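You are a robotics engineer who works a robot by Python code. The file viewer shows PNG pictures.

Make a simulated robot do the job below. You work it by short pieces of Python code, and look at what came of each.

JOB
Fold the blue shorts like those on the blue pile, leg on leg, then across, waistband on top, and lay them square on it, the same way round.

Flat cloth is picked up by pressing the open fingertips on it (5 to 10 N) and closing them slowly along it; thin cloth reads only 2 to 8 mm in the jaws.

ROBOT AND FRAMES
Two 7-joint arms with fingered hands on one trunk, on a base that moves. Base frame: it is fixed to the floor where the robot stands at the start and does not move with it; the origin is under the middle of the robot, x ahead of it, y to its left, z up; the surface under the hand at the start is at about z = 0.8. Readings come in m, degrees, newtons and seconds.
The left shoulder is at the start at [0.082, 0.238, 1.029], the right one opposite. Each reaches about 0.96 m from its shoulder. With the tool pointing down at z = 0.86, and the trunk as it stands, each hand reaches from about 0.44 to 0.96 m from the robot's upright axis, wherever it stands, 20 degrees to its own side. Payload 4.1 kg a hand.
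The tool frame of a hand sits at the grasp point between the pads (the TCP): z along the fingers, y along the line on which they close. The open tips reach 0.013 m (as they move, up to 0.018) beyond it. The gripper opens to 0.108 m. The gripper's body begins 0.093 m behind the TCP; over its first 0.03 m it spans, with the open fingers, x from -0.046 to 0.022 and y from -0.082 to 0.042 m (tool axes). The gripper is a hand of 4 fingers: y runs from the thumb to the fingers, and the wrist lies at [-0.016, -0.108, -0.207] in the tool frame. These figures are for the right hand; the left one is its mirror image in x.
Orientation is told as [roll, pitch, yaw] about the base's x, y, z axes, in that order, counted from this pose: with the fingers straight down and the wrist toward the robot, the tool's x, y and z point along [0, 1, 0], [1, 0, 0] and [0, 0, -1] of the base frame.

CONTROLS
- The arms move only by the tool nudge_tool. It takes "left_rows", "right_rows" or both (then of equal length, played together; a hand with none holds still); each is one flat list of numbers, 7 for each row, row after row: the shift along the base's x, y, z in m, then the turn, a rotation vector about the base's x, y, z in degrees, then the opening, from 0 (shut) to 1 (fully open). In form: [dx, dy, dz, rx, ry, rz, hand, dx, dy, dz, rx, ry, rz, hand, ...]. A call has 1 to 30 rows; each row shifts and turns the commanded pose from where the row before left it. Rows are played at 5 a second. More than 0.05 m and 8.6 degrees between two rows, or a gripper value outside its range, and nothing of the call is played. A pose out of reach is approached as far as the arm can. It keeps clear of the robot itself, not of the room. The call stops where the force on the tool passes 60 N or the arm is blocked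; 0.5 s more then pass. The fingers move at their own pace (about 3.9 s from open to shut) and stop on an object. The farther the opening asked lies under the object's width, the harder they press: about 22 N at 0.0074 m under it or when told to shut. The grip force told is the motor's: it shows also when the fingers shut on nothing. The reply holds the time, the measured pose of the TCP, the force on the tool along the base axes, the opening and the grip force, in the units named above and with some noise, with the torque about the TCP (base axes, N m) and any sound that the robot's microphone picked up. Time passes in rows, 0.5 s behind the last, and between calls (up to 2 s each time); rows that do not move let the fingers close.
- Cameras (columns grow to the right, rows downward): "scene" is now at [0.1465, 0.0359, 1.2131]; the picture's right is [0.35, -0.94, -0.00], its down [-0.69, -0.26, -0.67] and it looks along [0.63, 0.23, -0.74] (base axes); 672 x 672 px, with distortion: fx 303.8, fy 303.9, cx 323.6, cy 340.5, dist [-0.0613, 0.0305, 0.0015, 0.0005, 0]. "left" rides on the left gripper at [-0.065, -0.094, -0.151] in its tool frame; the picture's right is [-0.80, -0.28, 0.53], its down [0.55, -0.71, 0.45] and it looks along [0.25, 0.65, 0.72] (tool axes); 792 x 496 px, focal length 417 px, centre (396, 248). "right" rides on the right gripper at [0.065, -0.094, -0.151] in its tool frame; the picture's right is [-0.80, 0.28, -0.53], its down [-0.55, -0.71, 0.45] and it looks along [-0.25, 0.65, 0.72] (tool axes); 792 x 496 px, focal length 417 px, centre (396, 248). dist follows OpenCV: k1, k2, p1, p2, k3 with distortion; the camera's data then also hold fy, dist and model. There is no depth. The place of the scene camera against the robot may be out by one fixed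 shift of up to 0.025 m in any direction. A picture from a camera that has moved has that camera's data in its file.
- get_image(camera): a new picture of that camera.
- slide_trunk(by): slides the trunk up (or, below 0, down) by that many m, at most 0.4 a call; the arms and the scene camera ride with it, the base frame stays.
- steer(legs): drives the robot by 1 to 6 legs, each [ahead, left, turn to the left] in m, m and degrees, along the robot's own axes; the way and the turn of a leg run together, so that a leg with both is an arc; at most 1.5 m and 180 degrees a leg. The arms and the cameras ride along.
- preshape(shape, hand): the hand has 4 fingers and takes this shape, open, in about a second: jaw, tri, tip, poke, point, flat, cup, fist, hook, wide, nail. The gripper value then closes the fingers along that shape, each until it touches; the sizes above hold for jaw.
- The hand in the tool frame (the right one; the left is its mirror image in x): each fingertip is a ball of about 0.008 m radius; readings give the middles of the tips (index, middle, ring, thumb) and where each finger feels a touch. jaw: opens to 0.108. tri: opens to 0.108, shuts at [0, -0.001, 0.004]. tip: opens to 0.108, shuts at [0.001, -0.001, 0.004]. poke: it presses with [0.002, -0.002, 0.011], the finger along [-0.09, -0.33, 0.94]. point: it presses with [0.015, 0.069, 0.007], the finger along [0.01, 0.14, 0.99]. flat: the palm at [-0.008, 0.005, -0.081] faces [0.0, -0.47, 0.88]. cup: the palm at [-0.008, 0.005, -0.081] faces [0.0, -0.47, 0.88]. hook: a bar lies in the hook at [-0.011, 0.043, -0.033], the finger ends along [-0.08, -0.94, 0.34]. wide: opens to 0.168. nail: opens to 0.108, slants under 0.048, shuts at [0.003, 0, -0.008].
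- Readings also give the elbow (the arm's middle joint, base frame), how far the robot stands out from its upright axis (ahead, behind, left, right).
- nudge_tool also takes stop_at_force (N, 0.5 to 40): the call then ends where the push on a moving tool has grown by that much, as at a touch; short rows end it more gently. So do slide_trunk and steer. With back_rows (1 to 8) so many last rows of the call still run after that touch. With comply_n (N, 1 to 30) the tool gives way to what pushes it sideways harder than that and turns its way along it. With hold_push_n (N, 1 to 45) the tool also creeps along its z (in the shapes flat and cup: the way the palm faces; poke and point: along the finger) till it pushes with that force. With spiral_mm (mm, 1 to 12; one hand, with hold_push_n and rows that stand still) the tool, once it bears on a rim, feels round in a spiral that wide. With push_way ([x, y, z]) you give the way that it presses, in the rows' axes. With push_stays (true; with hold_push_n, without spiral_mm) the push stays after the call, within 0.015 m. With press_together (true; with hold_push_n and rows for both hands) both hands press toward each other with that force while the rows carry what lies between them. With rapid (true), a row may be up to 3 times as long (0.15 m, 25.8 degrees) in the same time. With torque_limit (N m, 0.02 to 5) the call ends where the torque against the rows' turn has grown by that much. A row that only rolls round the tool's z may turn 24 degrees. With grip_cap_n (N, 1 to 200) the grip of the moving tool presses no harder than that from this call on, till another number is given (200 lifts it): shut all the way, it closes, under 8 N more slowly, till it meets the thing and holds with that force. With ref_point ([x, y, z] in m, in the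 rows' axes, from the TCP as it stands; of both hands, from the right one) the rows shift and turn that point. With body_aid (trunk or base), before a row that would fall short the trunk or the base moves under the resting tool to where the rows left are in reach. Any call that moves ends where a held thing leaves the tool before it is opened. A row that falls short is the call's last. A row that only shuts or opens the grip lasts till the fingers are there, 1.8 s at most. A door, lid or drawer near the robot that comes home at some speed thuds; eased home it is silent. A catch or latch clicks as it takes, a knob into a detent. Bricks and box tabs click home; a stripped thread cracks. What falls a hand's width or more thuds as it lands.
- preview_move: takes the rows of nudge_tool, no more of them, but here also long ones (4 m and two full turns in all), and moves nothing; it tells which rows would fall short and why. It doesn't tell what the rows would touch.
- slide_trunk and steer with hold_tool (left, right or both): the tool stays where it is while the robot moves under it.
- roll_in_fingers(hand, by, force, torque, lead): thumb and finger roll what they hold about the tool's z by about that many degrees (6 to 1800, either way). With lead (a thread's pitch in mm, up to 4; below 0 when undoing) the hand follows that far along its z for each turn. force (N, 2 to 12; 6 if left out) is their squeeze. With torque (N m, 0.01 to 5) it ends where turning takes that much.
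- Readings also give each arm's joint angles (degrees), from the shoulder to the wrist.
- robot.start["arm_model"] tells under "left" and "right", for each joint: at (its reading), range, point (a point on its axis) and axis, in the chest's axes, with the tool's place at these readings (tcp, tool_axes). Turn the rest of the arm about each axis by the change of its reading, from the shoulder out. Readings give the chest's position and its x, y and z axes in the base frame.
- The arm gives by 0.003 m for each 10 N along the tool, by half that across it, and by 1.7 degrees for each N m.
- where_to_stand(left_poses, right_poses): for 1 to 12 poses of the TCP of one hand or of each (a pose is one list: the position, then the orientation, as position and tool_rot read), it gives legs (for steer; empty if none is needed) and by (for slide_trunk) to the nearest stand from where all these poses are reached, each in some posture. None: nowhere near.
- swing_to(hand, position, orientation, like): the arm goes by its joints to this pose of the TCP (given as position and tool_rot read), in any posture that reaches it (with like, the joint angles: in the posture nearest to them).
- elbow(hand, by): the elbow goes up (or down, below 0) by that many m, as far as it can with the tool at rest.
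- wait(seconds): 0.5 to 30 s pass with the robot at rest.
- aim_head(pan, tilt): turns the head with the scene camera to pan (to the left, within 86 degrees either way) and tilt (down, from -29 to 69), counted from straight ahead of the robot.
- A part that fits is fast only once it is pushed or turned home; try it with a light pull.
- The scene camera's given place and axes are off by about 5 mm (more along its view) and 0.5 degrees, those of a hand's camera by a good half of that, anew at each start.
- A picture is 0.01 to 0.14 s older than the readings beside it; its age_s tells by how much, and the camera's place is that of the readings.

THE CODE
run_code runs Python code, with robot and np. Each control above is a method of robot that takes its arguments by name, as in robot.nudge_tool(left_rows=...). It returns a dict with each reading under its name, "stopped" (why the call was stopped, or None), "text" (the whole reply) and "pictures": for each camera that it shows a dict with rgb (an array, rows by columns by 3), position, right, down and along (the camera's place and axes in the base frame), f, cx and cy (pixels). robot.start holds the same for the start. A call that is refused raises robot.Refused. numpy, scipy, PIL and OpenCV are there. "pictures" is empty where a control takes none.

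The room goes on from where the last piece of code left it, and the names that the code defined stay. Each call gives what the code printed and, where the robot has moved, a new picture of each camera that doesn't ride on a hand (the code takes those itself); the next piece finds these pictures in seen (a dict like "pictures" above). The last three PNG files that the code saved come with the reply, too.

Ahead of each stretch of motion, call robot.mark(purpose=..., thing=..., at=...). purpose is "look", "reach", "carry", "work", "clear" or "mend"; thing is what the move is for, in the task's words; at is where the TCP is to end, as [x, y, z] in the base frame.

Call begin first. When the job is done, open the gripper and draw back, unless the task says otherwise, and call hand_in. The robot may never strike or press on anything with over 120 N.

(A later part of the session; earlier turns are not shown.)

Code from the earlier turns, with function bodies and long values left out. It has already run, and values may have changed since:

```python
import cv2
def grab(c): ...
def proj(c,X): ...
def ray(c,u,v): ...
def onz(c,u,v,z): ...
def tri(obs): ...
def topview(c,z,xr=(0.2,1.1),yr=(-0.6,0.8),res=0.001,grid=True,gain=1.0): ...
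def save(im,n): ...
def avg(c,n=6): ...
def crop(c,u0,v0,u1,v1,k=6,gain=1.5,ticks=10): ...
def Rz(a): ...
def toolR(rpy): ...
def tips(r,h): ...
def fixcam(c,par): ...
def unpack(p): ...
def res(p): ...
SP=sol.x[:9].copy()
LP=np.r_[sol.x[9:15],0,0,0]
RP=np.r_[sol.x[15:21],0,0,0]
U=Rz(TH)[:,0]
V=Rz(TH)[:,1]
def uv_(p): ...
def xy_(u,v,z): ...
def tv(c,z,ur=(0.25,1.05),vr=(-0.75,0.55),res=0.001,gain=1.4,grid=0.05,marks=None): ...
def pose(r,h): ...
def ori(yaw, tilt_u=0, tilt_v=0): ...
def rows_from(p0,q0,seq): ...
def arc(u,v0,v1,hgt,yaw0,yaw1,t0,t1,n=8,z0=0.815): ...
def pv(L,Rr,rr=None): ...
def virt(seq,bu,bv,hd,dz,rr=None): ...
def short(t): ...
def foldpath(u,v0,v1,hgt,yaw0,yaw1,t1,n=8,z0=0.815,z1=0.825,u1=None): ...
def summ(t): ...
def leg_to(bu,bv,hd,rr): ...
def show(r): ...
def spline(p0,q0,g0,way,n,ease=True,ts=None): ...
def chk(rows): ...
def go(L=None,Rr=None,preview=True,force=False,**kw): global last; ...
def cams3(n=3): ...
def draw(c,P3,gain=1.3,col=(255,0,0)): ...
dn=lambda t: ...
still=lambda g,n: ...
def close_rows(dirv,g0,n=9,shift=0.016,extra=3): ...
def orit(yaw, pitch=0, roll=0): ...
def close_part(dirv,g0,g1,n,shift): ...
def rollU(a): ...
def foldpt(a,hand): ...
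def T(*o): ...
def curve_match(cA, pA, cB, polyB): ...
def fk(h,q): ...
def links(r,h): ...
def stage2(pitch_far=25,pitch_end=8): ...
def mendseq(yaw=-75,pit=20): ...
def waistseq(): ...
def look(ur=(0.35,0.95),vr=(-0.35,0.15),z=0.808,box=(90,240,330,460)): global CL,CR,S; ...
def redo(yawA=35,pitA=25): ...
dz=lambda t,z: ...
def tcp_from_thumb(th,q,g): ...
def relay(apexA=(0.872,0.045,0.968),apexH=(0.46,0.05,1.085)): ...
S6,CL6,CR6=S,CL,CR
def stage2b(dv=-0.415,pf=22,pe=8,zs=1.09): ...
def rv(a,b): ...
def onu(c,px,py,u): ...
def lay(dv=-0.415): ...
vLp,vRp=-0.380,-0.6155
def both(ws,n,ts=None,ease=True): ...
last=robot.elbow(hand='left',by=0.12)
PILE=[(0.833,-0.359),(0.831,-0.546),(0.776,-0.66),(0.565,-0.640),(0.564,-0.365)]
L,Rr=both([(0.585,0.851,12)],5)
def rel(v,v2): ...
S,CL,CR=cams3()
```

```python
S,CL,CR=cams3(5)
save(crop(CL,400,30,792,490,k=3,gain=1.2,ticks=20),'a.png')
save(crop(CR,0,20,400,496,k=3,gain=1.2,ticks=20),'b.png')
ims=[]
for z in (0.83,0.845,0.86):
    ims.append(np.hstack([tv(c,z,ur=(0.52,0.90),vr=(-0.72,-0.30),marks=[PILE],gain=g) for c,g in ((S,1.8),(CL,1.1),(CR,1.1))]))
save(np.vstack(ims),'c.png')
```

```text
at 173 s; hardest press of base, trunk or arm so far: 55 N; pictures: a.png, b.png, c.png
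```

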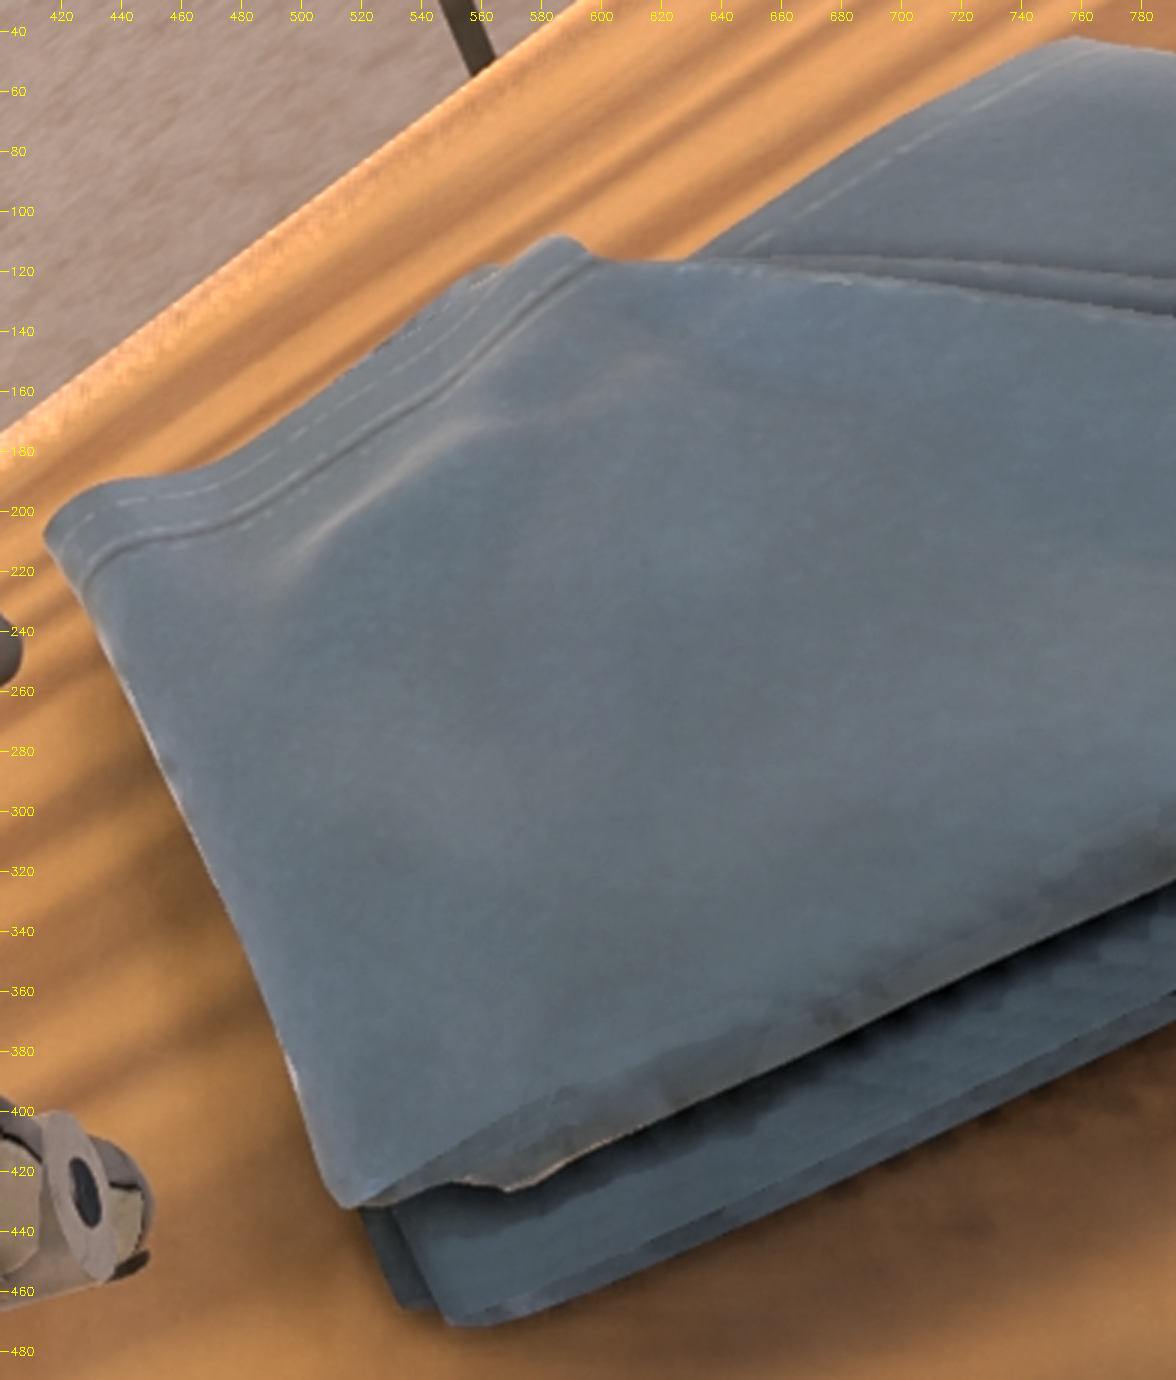

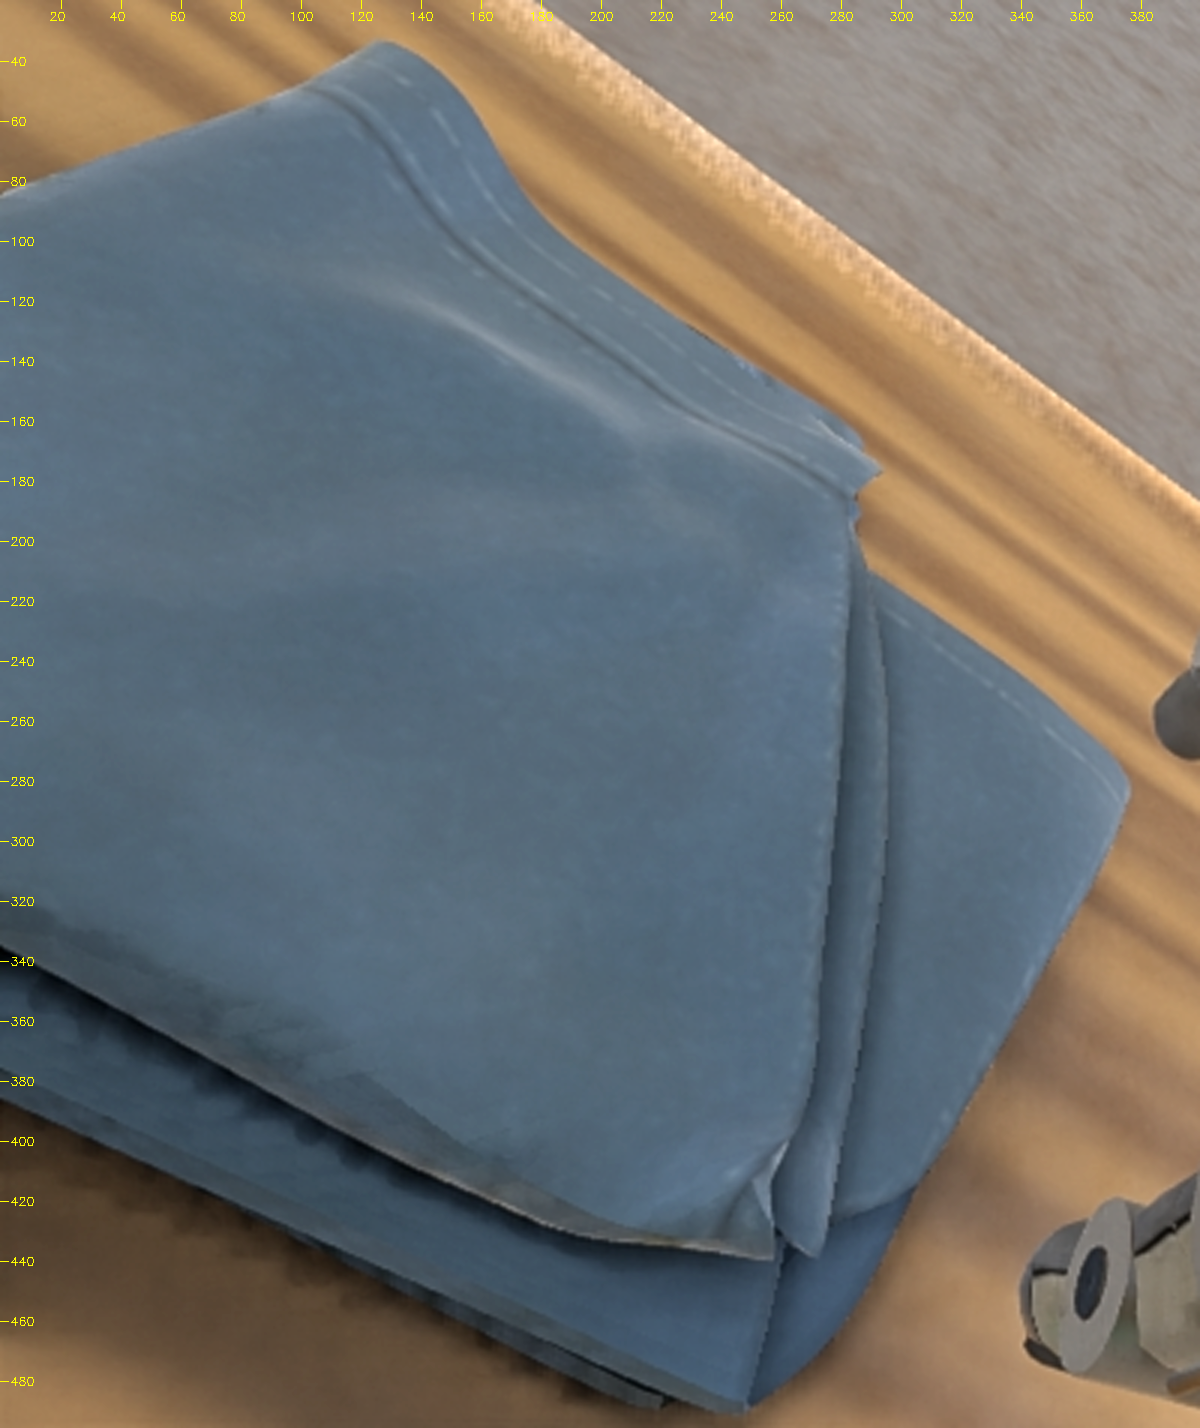

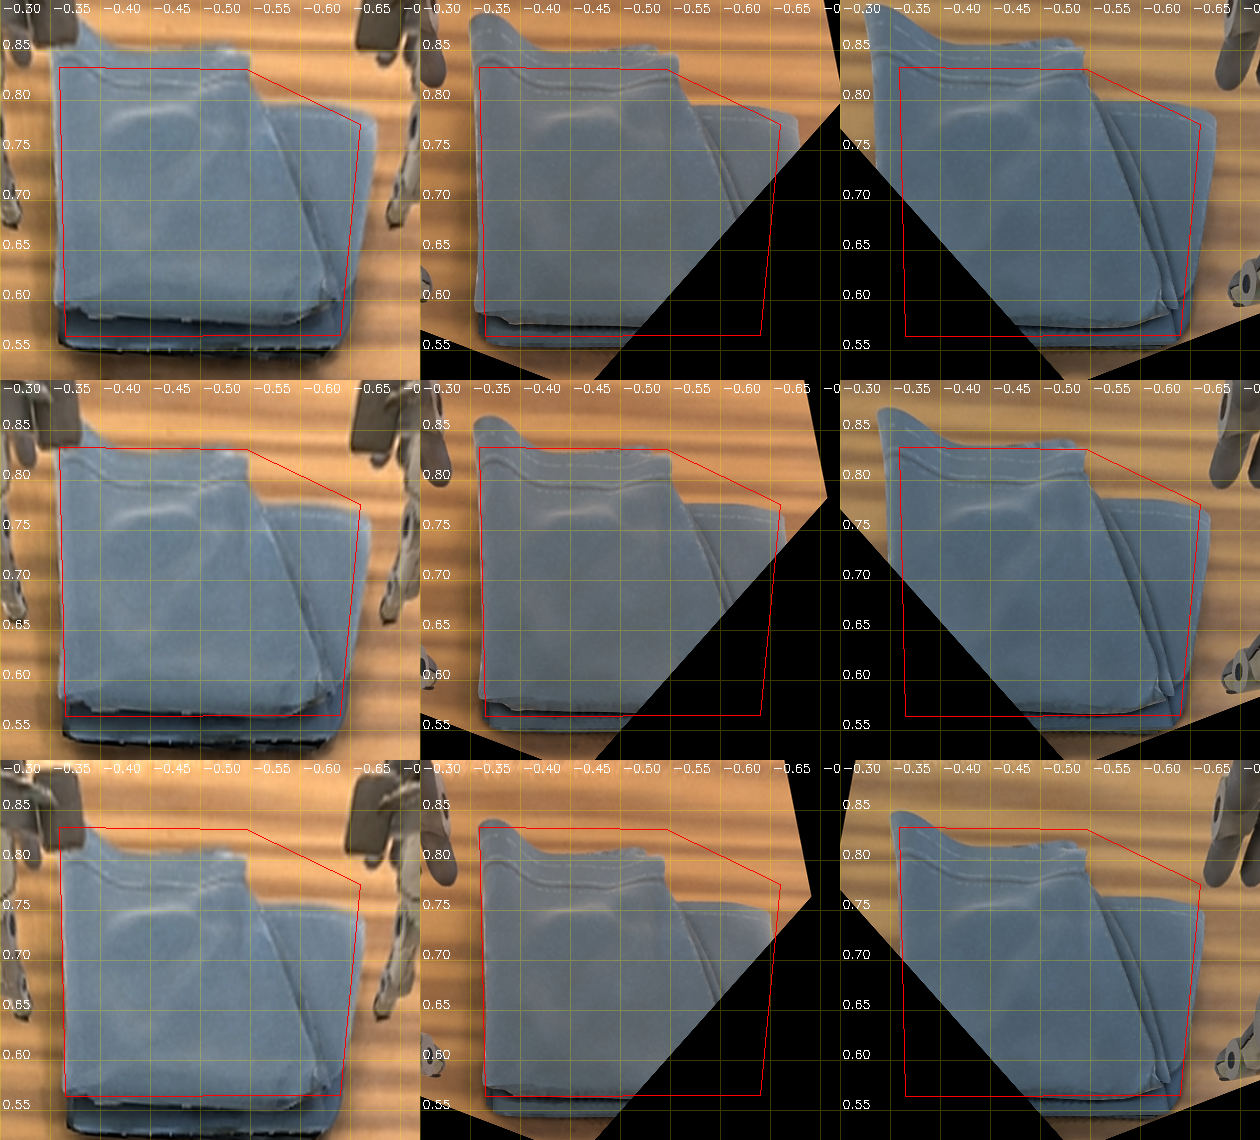

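```python
print('fold-side waist',T((CL,419,199),(CR,128,34)))
print('waist seam at fold',T((CL,429,221),(CR,106,50)))
print('outer waist',T((CL,589,109),(CR,293,177),(S,323.3,282.3)))
print('outer waist seam',T((CL,598,116),(CR,284,186),(S,323,288)))
print('hem',T((CL,760,42),(CR,375,280),(S,375,295.5)))
print('NL',T((CL,516,431),(S,240.5,357.5)))
print('NL2',T((CL,570,426),(S,256,361)))
print('NR',T((CR,257,439),(S,372,350)))
print('NR lower',T((CR,272,438),(S,375.5,348)))
print('pile NL',T((CL,549,470),(S,243,371.5)))
print('pile NR',T((CR,248,489),(S,377,364.5)))
print('hump',T((CL,530,189),(CR,165,133),(S,287,297)))
```

```text
fold-side waist (array([ 0.8041, -0.3729,  0.8854]), [(np.float64(-0.7), np.float64(-0.8)), (np.float64(-0.6), np.float64(1.1))])
waist seam at fold (array([ 0.7861, -0.3694,  0.8708]), [(np.float64(-1.2), np.float64(-1.6)), (np.float64(-1.2), np.float64(1.9))])
outer waist (array([ 0.806 , -0.546 ,  0.8578]), [(np.float64(-2.1), np.float64(-2.7)), (np.float64(-2.0), np.float64(2.4)), (np.float64(0.1), np.float64(0.0))])
outer waist seam (array([ 0.7877, -0.5443,  0.8564]), [(np.float64(-1.3), np.float64(-0.3)), (np.float64(-2.3), np.float64(2.4)), (np.float64(0.4), np.float64(-0.9))])
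hem (array([ 0.772 , -0.6717,  0.8363]), [(np.float64(-1.1), np.float64(-0.2)), (np.float64(0.0), np.float64(2.6)), (np.float64(-0.5), np.float64(-0.6))])
NL (array([ 0.5824, -0.3605,  0.8446]), [(np.float64(-0.3), np.float64(0.1)), (np.float64(0.1), np.float64(-0.0))])
NL2 (array([ 0.5709, -0.3918,  0.8443]), [(np.float64(-0.2), np.float64(0.1)), (np.float64(0.0), np.float64(-0.0))])
NR (array([ 0.5817, -0.6256,  0.8425]), [(np.float64(-0.2), np.float64(-0.1)), (np.float64(0.1), np.float64(-0.0))])
NR lower (array([ 0.5861, -0.634 ,  0.8431]), [(np.float64(-0.4), np.float64(-0.3)), (np.float64(0.1), np.float64(-0.0))])
pile NL (array([ 0.5612, -0.3647,  0.8263]), [(np.float64(-1.1), np.float64(0.5)), (np.float64(0.4), np.float64(-0.0))])
pile NR (array([ 0.5632, -0.6374,  0.8177]), [(np.float64(-3.0), np.float64(-1.6)), (np.float64(1.0), np.float64(-0.1))])
hump (array([ 0.7259, -0.4569,  0.882 ]), [(np.float64(-1.2), np.float64(0.2)), (np.float64(-2.0), np.float64(3.5)), (np.float64(0.2), np.float64(-1.2))])
at 173 s; hardest press of base, trunk or arm so far: 55 N; pictures: none, as the robot has not moved
```

```python
for k,v in list(globals().items()):
    if isinstance(v,dict) and 'rgb' in v: print(k,v['rgb'].shape,uv_(np.array(v['position'])).round(3))
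print(LP,RP,SP)
def hp(c,z,ur,vr):
    us=np.arange(ur[1],ur[0],-0.001); vs=np.arange(vr[1],vr[0],-0.001)
    VV,UU=np.meshgrid(vs,us)
    Xw=UU[...,None]*U+VV[...,None]*V+np.array([0,0,z])
    uv,dz=proj(c,Xw)
    g=c['rgb'].astype(np.float32).mean(2)
    im=cv2.remap(g,uv[...,0].astype(np.float32),uv[...,1].astype(np.float32),cv2.INTER_CUBIC)
    return im
CLa=fixcam(avg('left',12),LP); CRa=fixcam(avg('right',12),RP); Sa=fixcam(avg('scene',12),SP)
out=[]
for c in (Sa,CLa,CRa):
    im=hp(c,0.85,(0.52,0.90),(-0.72,-0.30))
    h=cv2.GaussianBlur(im,(0,0),1.0)-cv2.GaussianBlur(im,(0,0),8)
    out.append(np.clip(128+h*22,0,255).astype(np.uint8))
save(cv2.resize(np.hstack(out),None,fx=1.4,fy=1.4),'a.png')
```

```text
P1 (672, 672, 3) [ 0.144 -0.057  1.218]
PR (496, 792, 3) [ 0.53  -0.168  1.197]
PL (496, 792, 3) [0.495 0.266 1.228]
S0 (672, 672, 3) [ 1.510e-01 -1.000e-03  1.213e+00]
S0c (672, 672, 3) [ 0.145 -0.012  1.226]
S1c (672, 672, 3) [ 0.136 -0.064  1.231]
S2 (672, 672, 3) [ 0.137 -0.061  1.231]
S (672, 672, 3) [ 0.172 -0.488  1.298]
CL (496, 792, 3) [ 0.461 -0.429  1.106]
CR (496, 792, 3) [ 0.463 -0.564  1.111]
S3 (672, 672, 3) [ 0.139 -0.064  1.231]
CL3 (496, 792, 3) [0.431 0.064 1.12 ]
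CR3 (496, 792, 3) [ 0.628 -0.174  1.126]
S4 (672, 672, 3) [ 0.16  -0.241  1.231]
S5 (672, 672, 3) [ 0.161 -0.243  1.23 ]
CL5 (496, 792, 3) [ 0.48  -0.072  0.933]
CR5 (496, 792, 3) [ 0.569 -0.306  1.145]
S6 (672, 672, 3) [ 0.161 -0.195  1.3  ]
CL6 (496, 792, 3) [0.493 0.043 1.119]
CR6 (496, 792, 3) [ 0.541 -0.23   1.136]
[-2.51831174e-03  4.79979466e-04  2.03683884e-03  9.51819957e-04
  1.77802755e-03  5.91613310e-05  0.00000000e+00  0.00000000e+00
  0.00000000e+00] [ 0.00387597  0.00063911  0.00304741  0.00101044 -0.00555582 -0.00363165
  0.          0.          0.        ] [-0.00505504  0.00516712  0.0003364   0.00592466  0.00278023 -0.00498732
  0.00011481 -0.00428917  0.01138882]
at 173 s; hardest press of base, trunk or arm so far: 55 N; pictures: a.png
```

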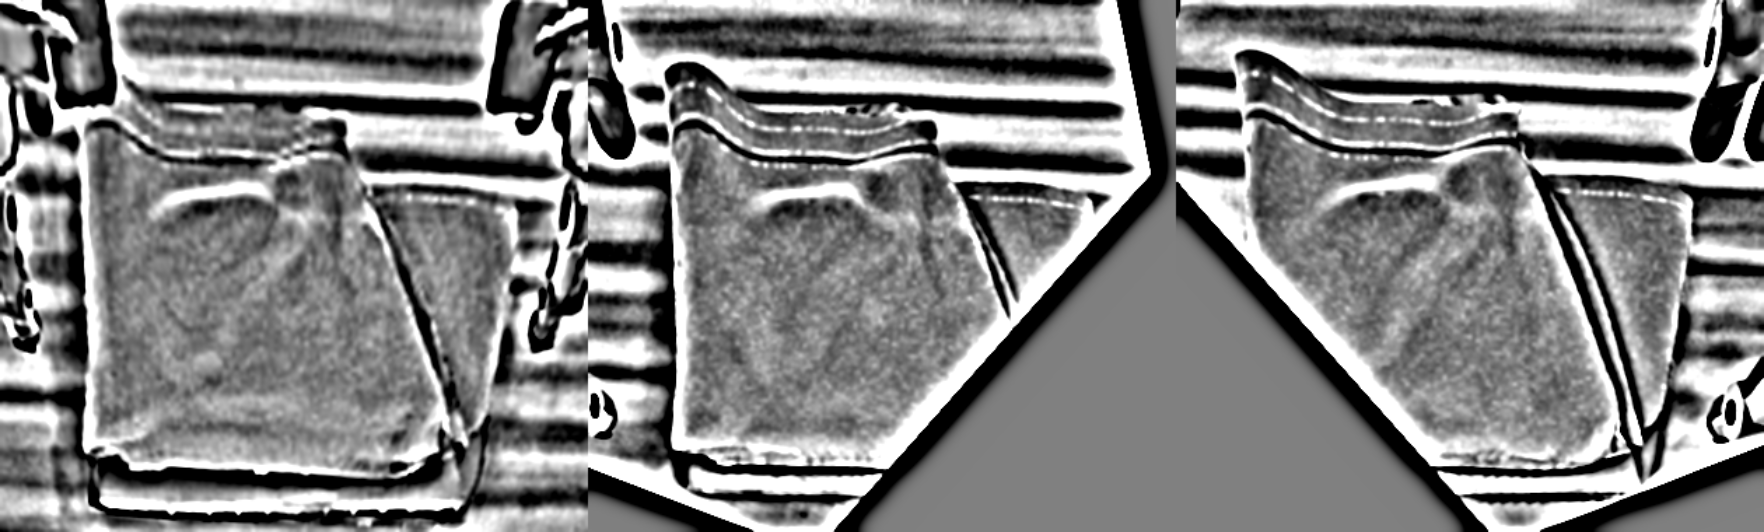

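```python
ur=(0.55,0.88); vr=(-0.70,-0.33)
def hpf(c,z,du=0):
    im=hp(c,z,(ur[0]+du,ur[1]+du),vr)[:329,:369]
    return np.clip(cv2.GaussianBlur(im,(0,0),0.8)-cv2.GaussianBlur(im,(0,0),3.5),-1.5,1.5)
zs=np.arange(0.81,0.90,0.002)
best=None
for du in (0.0,0.002,0.003,0.004,0.005,0.006):
    sc=[]
    for z in zs:
        a=hpf(CLa,z); b=hpf(CRa,z,du)
        G=lambda x:cv2.GaussianBlur(x,(0,0),8)
        sc.append(G(a*b)/np.sqrt(G(a*a)*G(b*b)+1e-6))
    sc=np.array(sc); m=sc.max(0)[100:250,110:210].mean(); print(du,round(float(m),3))
    if best is None or m>best[0]: best=(m,du,sc)
m,du,sc=best
H=zs[sc.argmax(0)]; Q=sc.max(0)
print('      ',' '.join('%6.2f'%v for v in np.arange(-0.37,-0.67,-0.02)))
for u in np.arange(0.84,0.57,-0.02):
    i=int(round((ur[1]-u)*1000))
    print('%.2f  '%u,' '.join(('%6.3f'%H[i,int(round((vr[1]-v)*1000))] if Q[i,int(round((vr[1]-v)*1000))]>0.35 else '   .  ') for v in np.arange(-0.37,-0.67,-0.02)))
col=cv2.applyColorMap(np.clip((H-0.81)/0.09*255,0,255).astype(np.uint8),cv2.COLORMAP_JET)[...,::-1].copy(); col[Q<0.3]=0
save(cv2.resize(col,None,fx=2,fy=2),'a.png')
save(np.vstack([draw(CL6,[]),draw(CR6,[])]),'b.png')
```

```text
0.0 0.24
0.002 0.506
0.003 0.641
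0.004 0.67
0.005 0.598
0.006 0.508
        -0.37  -0.39  -0.41  -0.43  -0.45  -0.47  -0.49  -0.51  -0.53  -0.55  -0.57  -0.59  -0.61  -0.63  -0.65  -0.67
0.84      .    0.860  0.856  0.810  0.810  0.812    .      .      .    0.838  0.830  0.810  0.810  0.810  0.810  0.810
0.82      .    0.866    .    0.820  0.824  0.826    .      .      .    0.850  0.842  0.816  0.814  0.818  0.822  0.814
0.80      .    0.864  0.852  0.832  0.810  0.838    .      .    0.858  0.858  0.842  0.830  0.824  0.832  0.832  0.826
0.78      .    0.864  0.854  0.844  0.828  0.836    .    0.868  0.868  0.858  0.856  0.846  0.844  0.842  0.842  0.838
0.76    0.868    .      .    0.858  0.858  0.854  0.858  0.872  0.860    .    0.868  0.848  0.846  0.846  0.844  0.854
0.74    0.870  0.874  0.868  0.868  0.868  0.864  0.860  0.860  0.858  0.864  0.882  0.872  0.846  0.846  0.896    .  
0.72    0.868  0.872  0.868  0.874  0.884  0.862  0.860  0.860  0.858  0.860  0.896  0.834  0.848  0.846    .      .  
0.70    0.868  0.872  0.868  0.862  0.860  0.860  0.860  0.860  0.856  0.856  0.862  0.874  0.850    .      .      .  
0.68      .      .    0.866  0.862  0.860  0.860  0.862  0.858  0.856  0.856  0.860  0.858    .      .      .      .  
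0.66      .      .    0.868  0.862  0.860  0.862  0.862  0.856  0.856  0.856  0.860    .      .      .      .      .  
0.64      .      .    0.858  0.864  0.862  0.862  0.860  0.856  0.856  0.856    .      .      .      .      .      .  
0.62      .      .      .      .      .    0.864    .    0.858    .      .      .      .      .      .      .      .  
0.60      .      .      .      .      .      .      .      .      .      .      .      .      .      .      .      .  
0.58      .      .      .      .      .      .      .    0.864    .      .      .      .      .      .      .      .
at 173 s; hardest press of base, trunk or arm so far: 55 N; pictures: a.png, b.png
```

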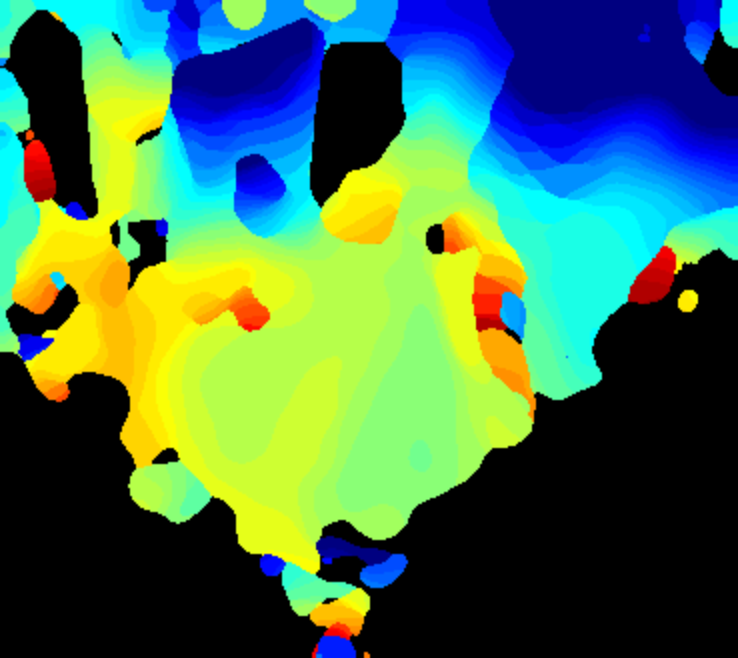

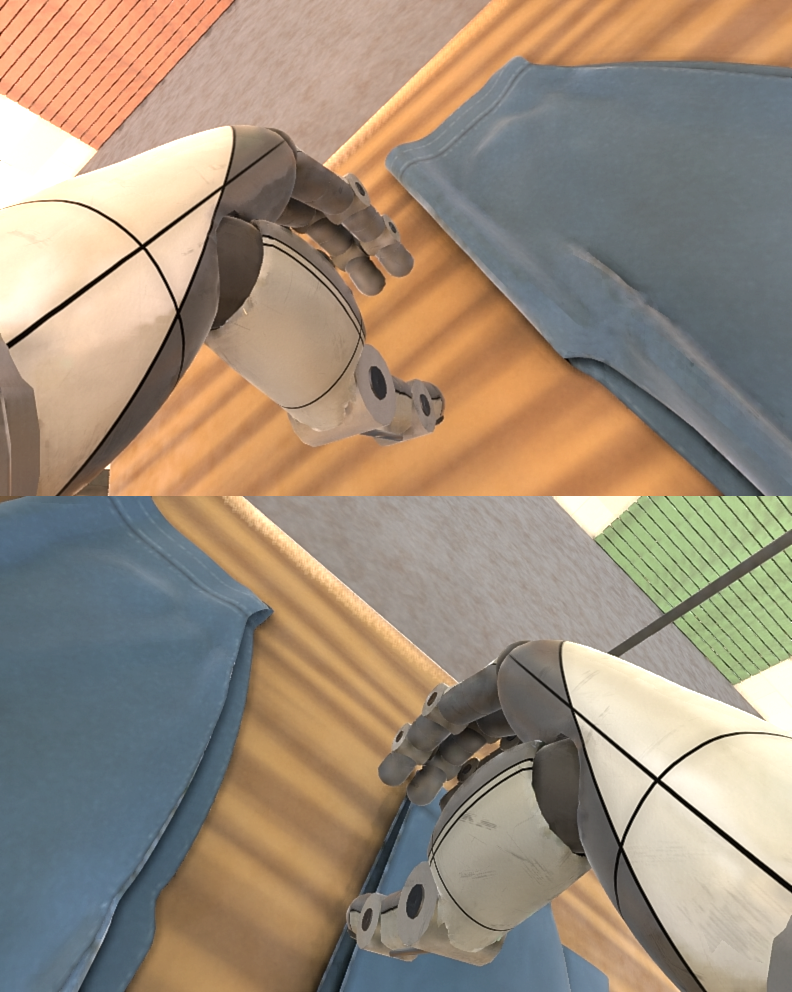

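```python
pl,ql=pose(last,'left'); pr,qr=pose(last,'right')
tl=xy_(0.55,-0.315,1.03); tr=xy_(0.55,-0.68,1.03)
robot.mark(purpose='clear',thing='blue shorts',at=list(map(float,tl)))
L=spline(pl,ql,0.7,[(tl,orit(0,2),1.0)],7); Rr=spline(pr,qr,0.7,[(tr,orit(0,2),1.0)],7)
r=go(L,Rr)
S,CL,CR=cams3(5)
save(np.vstack([draw(CL,[]),draw(CR,[])]),'a.png')
save(np.hstack([tv(c,0.845,ur=(0.45,0.95),vr=(-0.75,-0.25),marks=[PILE]) for c in (S,CL,CR)]),'b.png')
save(crop(S,160,250,420,470,k=4,gain=1.7,ticks=20),'c.png')
```

```text
{'left_rows': (7, np.float64(0.0146), np.float64(1.71)), 'right_rows': (7, np.float64(0.0144), np.float64(1.74))}
preview: every row is in reach
t 174.8 stopped None
left uvz [ 0.549  -0.3153  1.0292] rot [0.0, -1.9, 14.4] F [1.8, -0.9, 1.5] open 0.1051 grip 0.2 j [84.2, 58.6, -60.2, 139.1, 65.5, -93.7, 89.6]
right uvz [ 0.5498 -0.6796  1.0301] rot [0.3, -2.3, 14.2] F [0.7, 1.3, -2.4] open 0.1068 grip 0.0 j [79.2, 87.5, -51.3, 128.2, -102.5, 84.5, -111.4]
base [ 0.0248 -0.4746  0.    ] 6.9 chest [0.1438, -0.4541, 1.0938]
  > left joints allow a turn about the tool's z of: [250.0, -140.0]
  > right joints allow a turn about the tool's z of: [310.0, -40.0]
  > hardest press of base, trunk or arm so far: 55 N
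  > stops so far: 1
at 175 s; hardest press of base, trunk or arm so far: 55 N; pictures: scene, a.png, b.png, c.png
```

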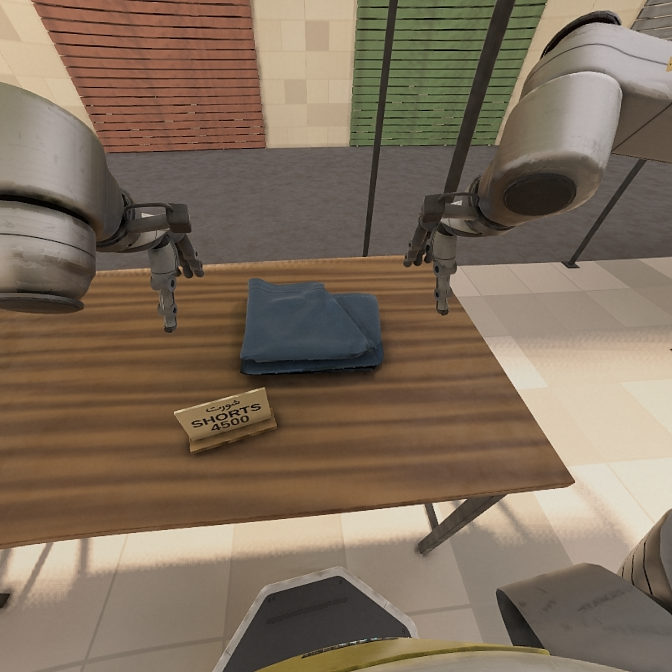

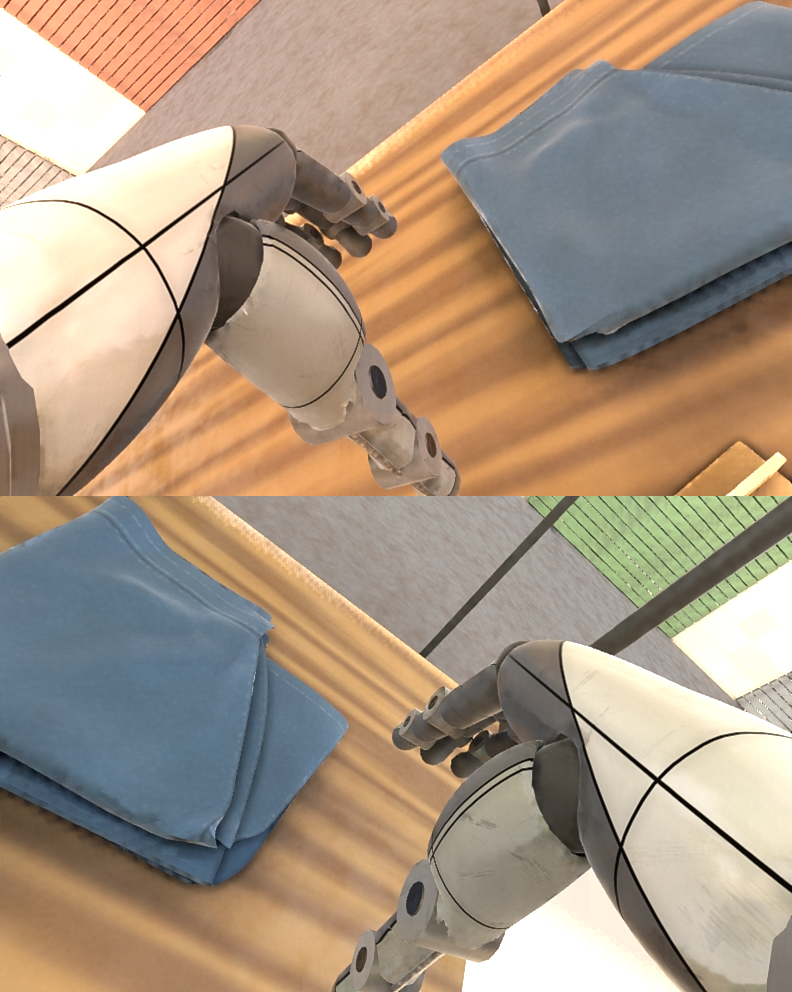

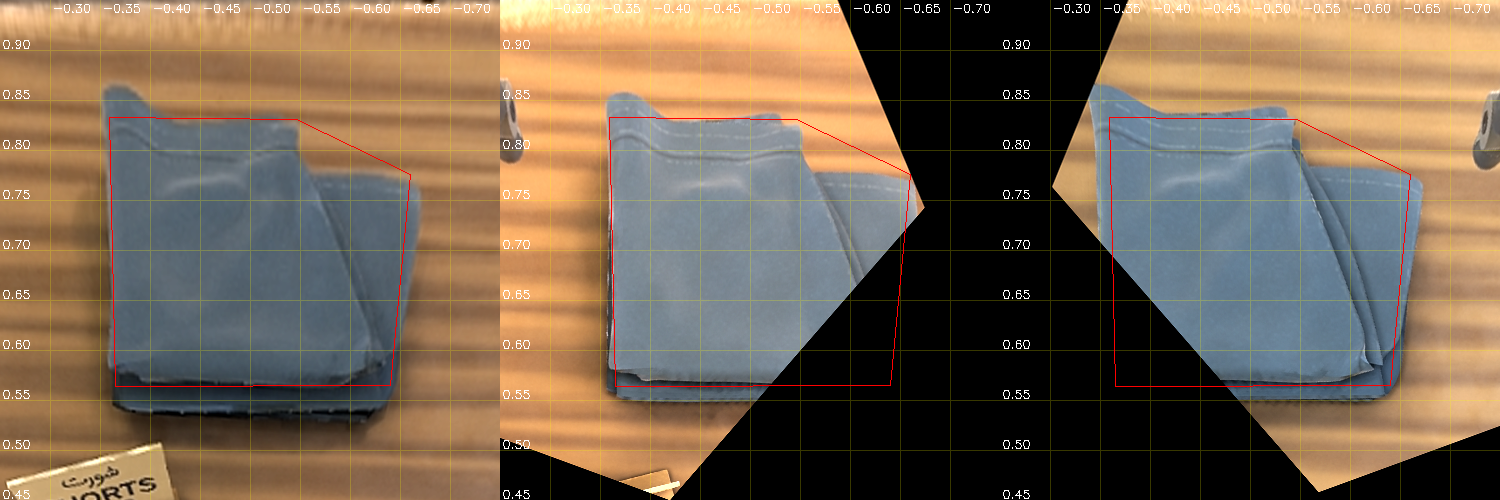

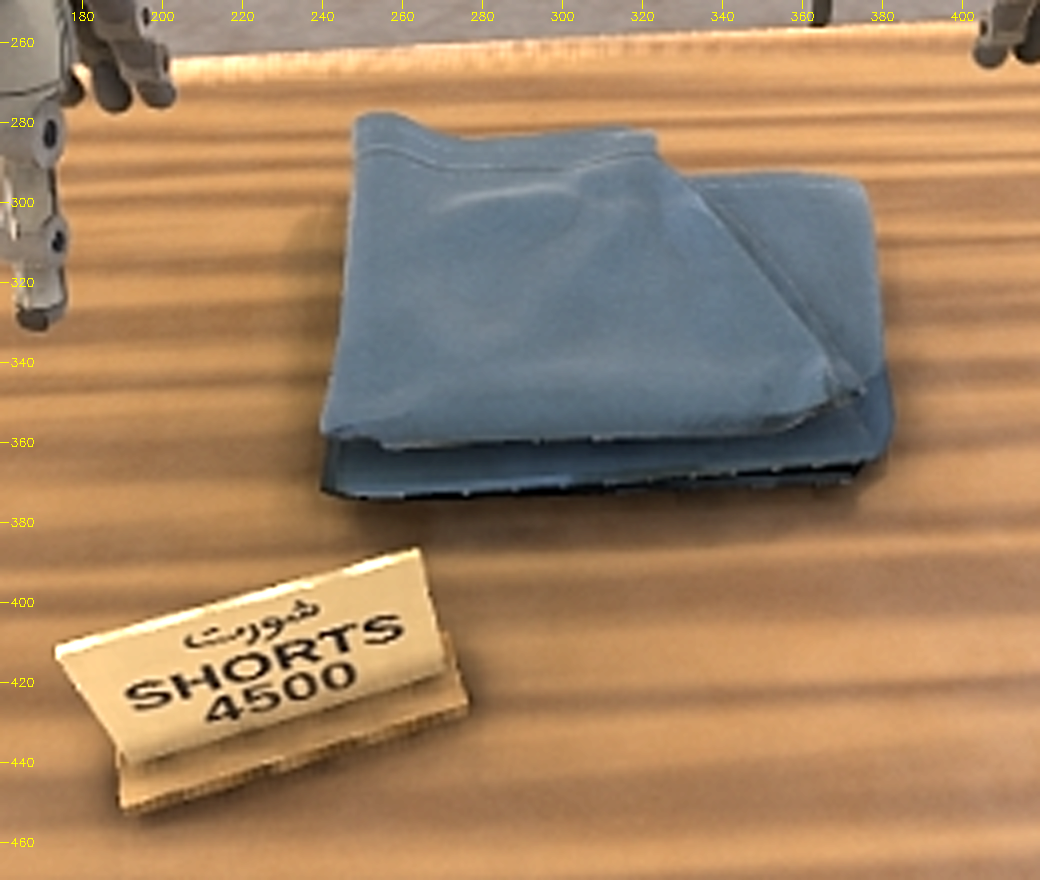

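Request:
hand_in()

```text
Handed in.
```

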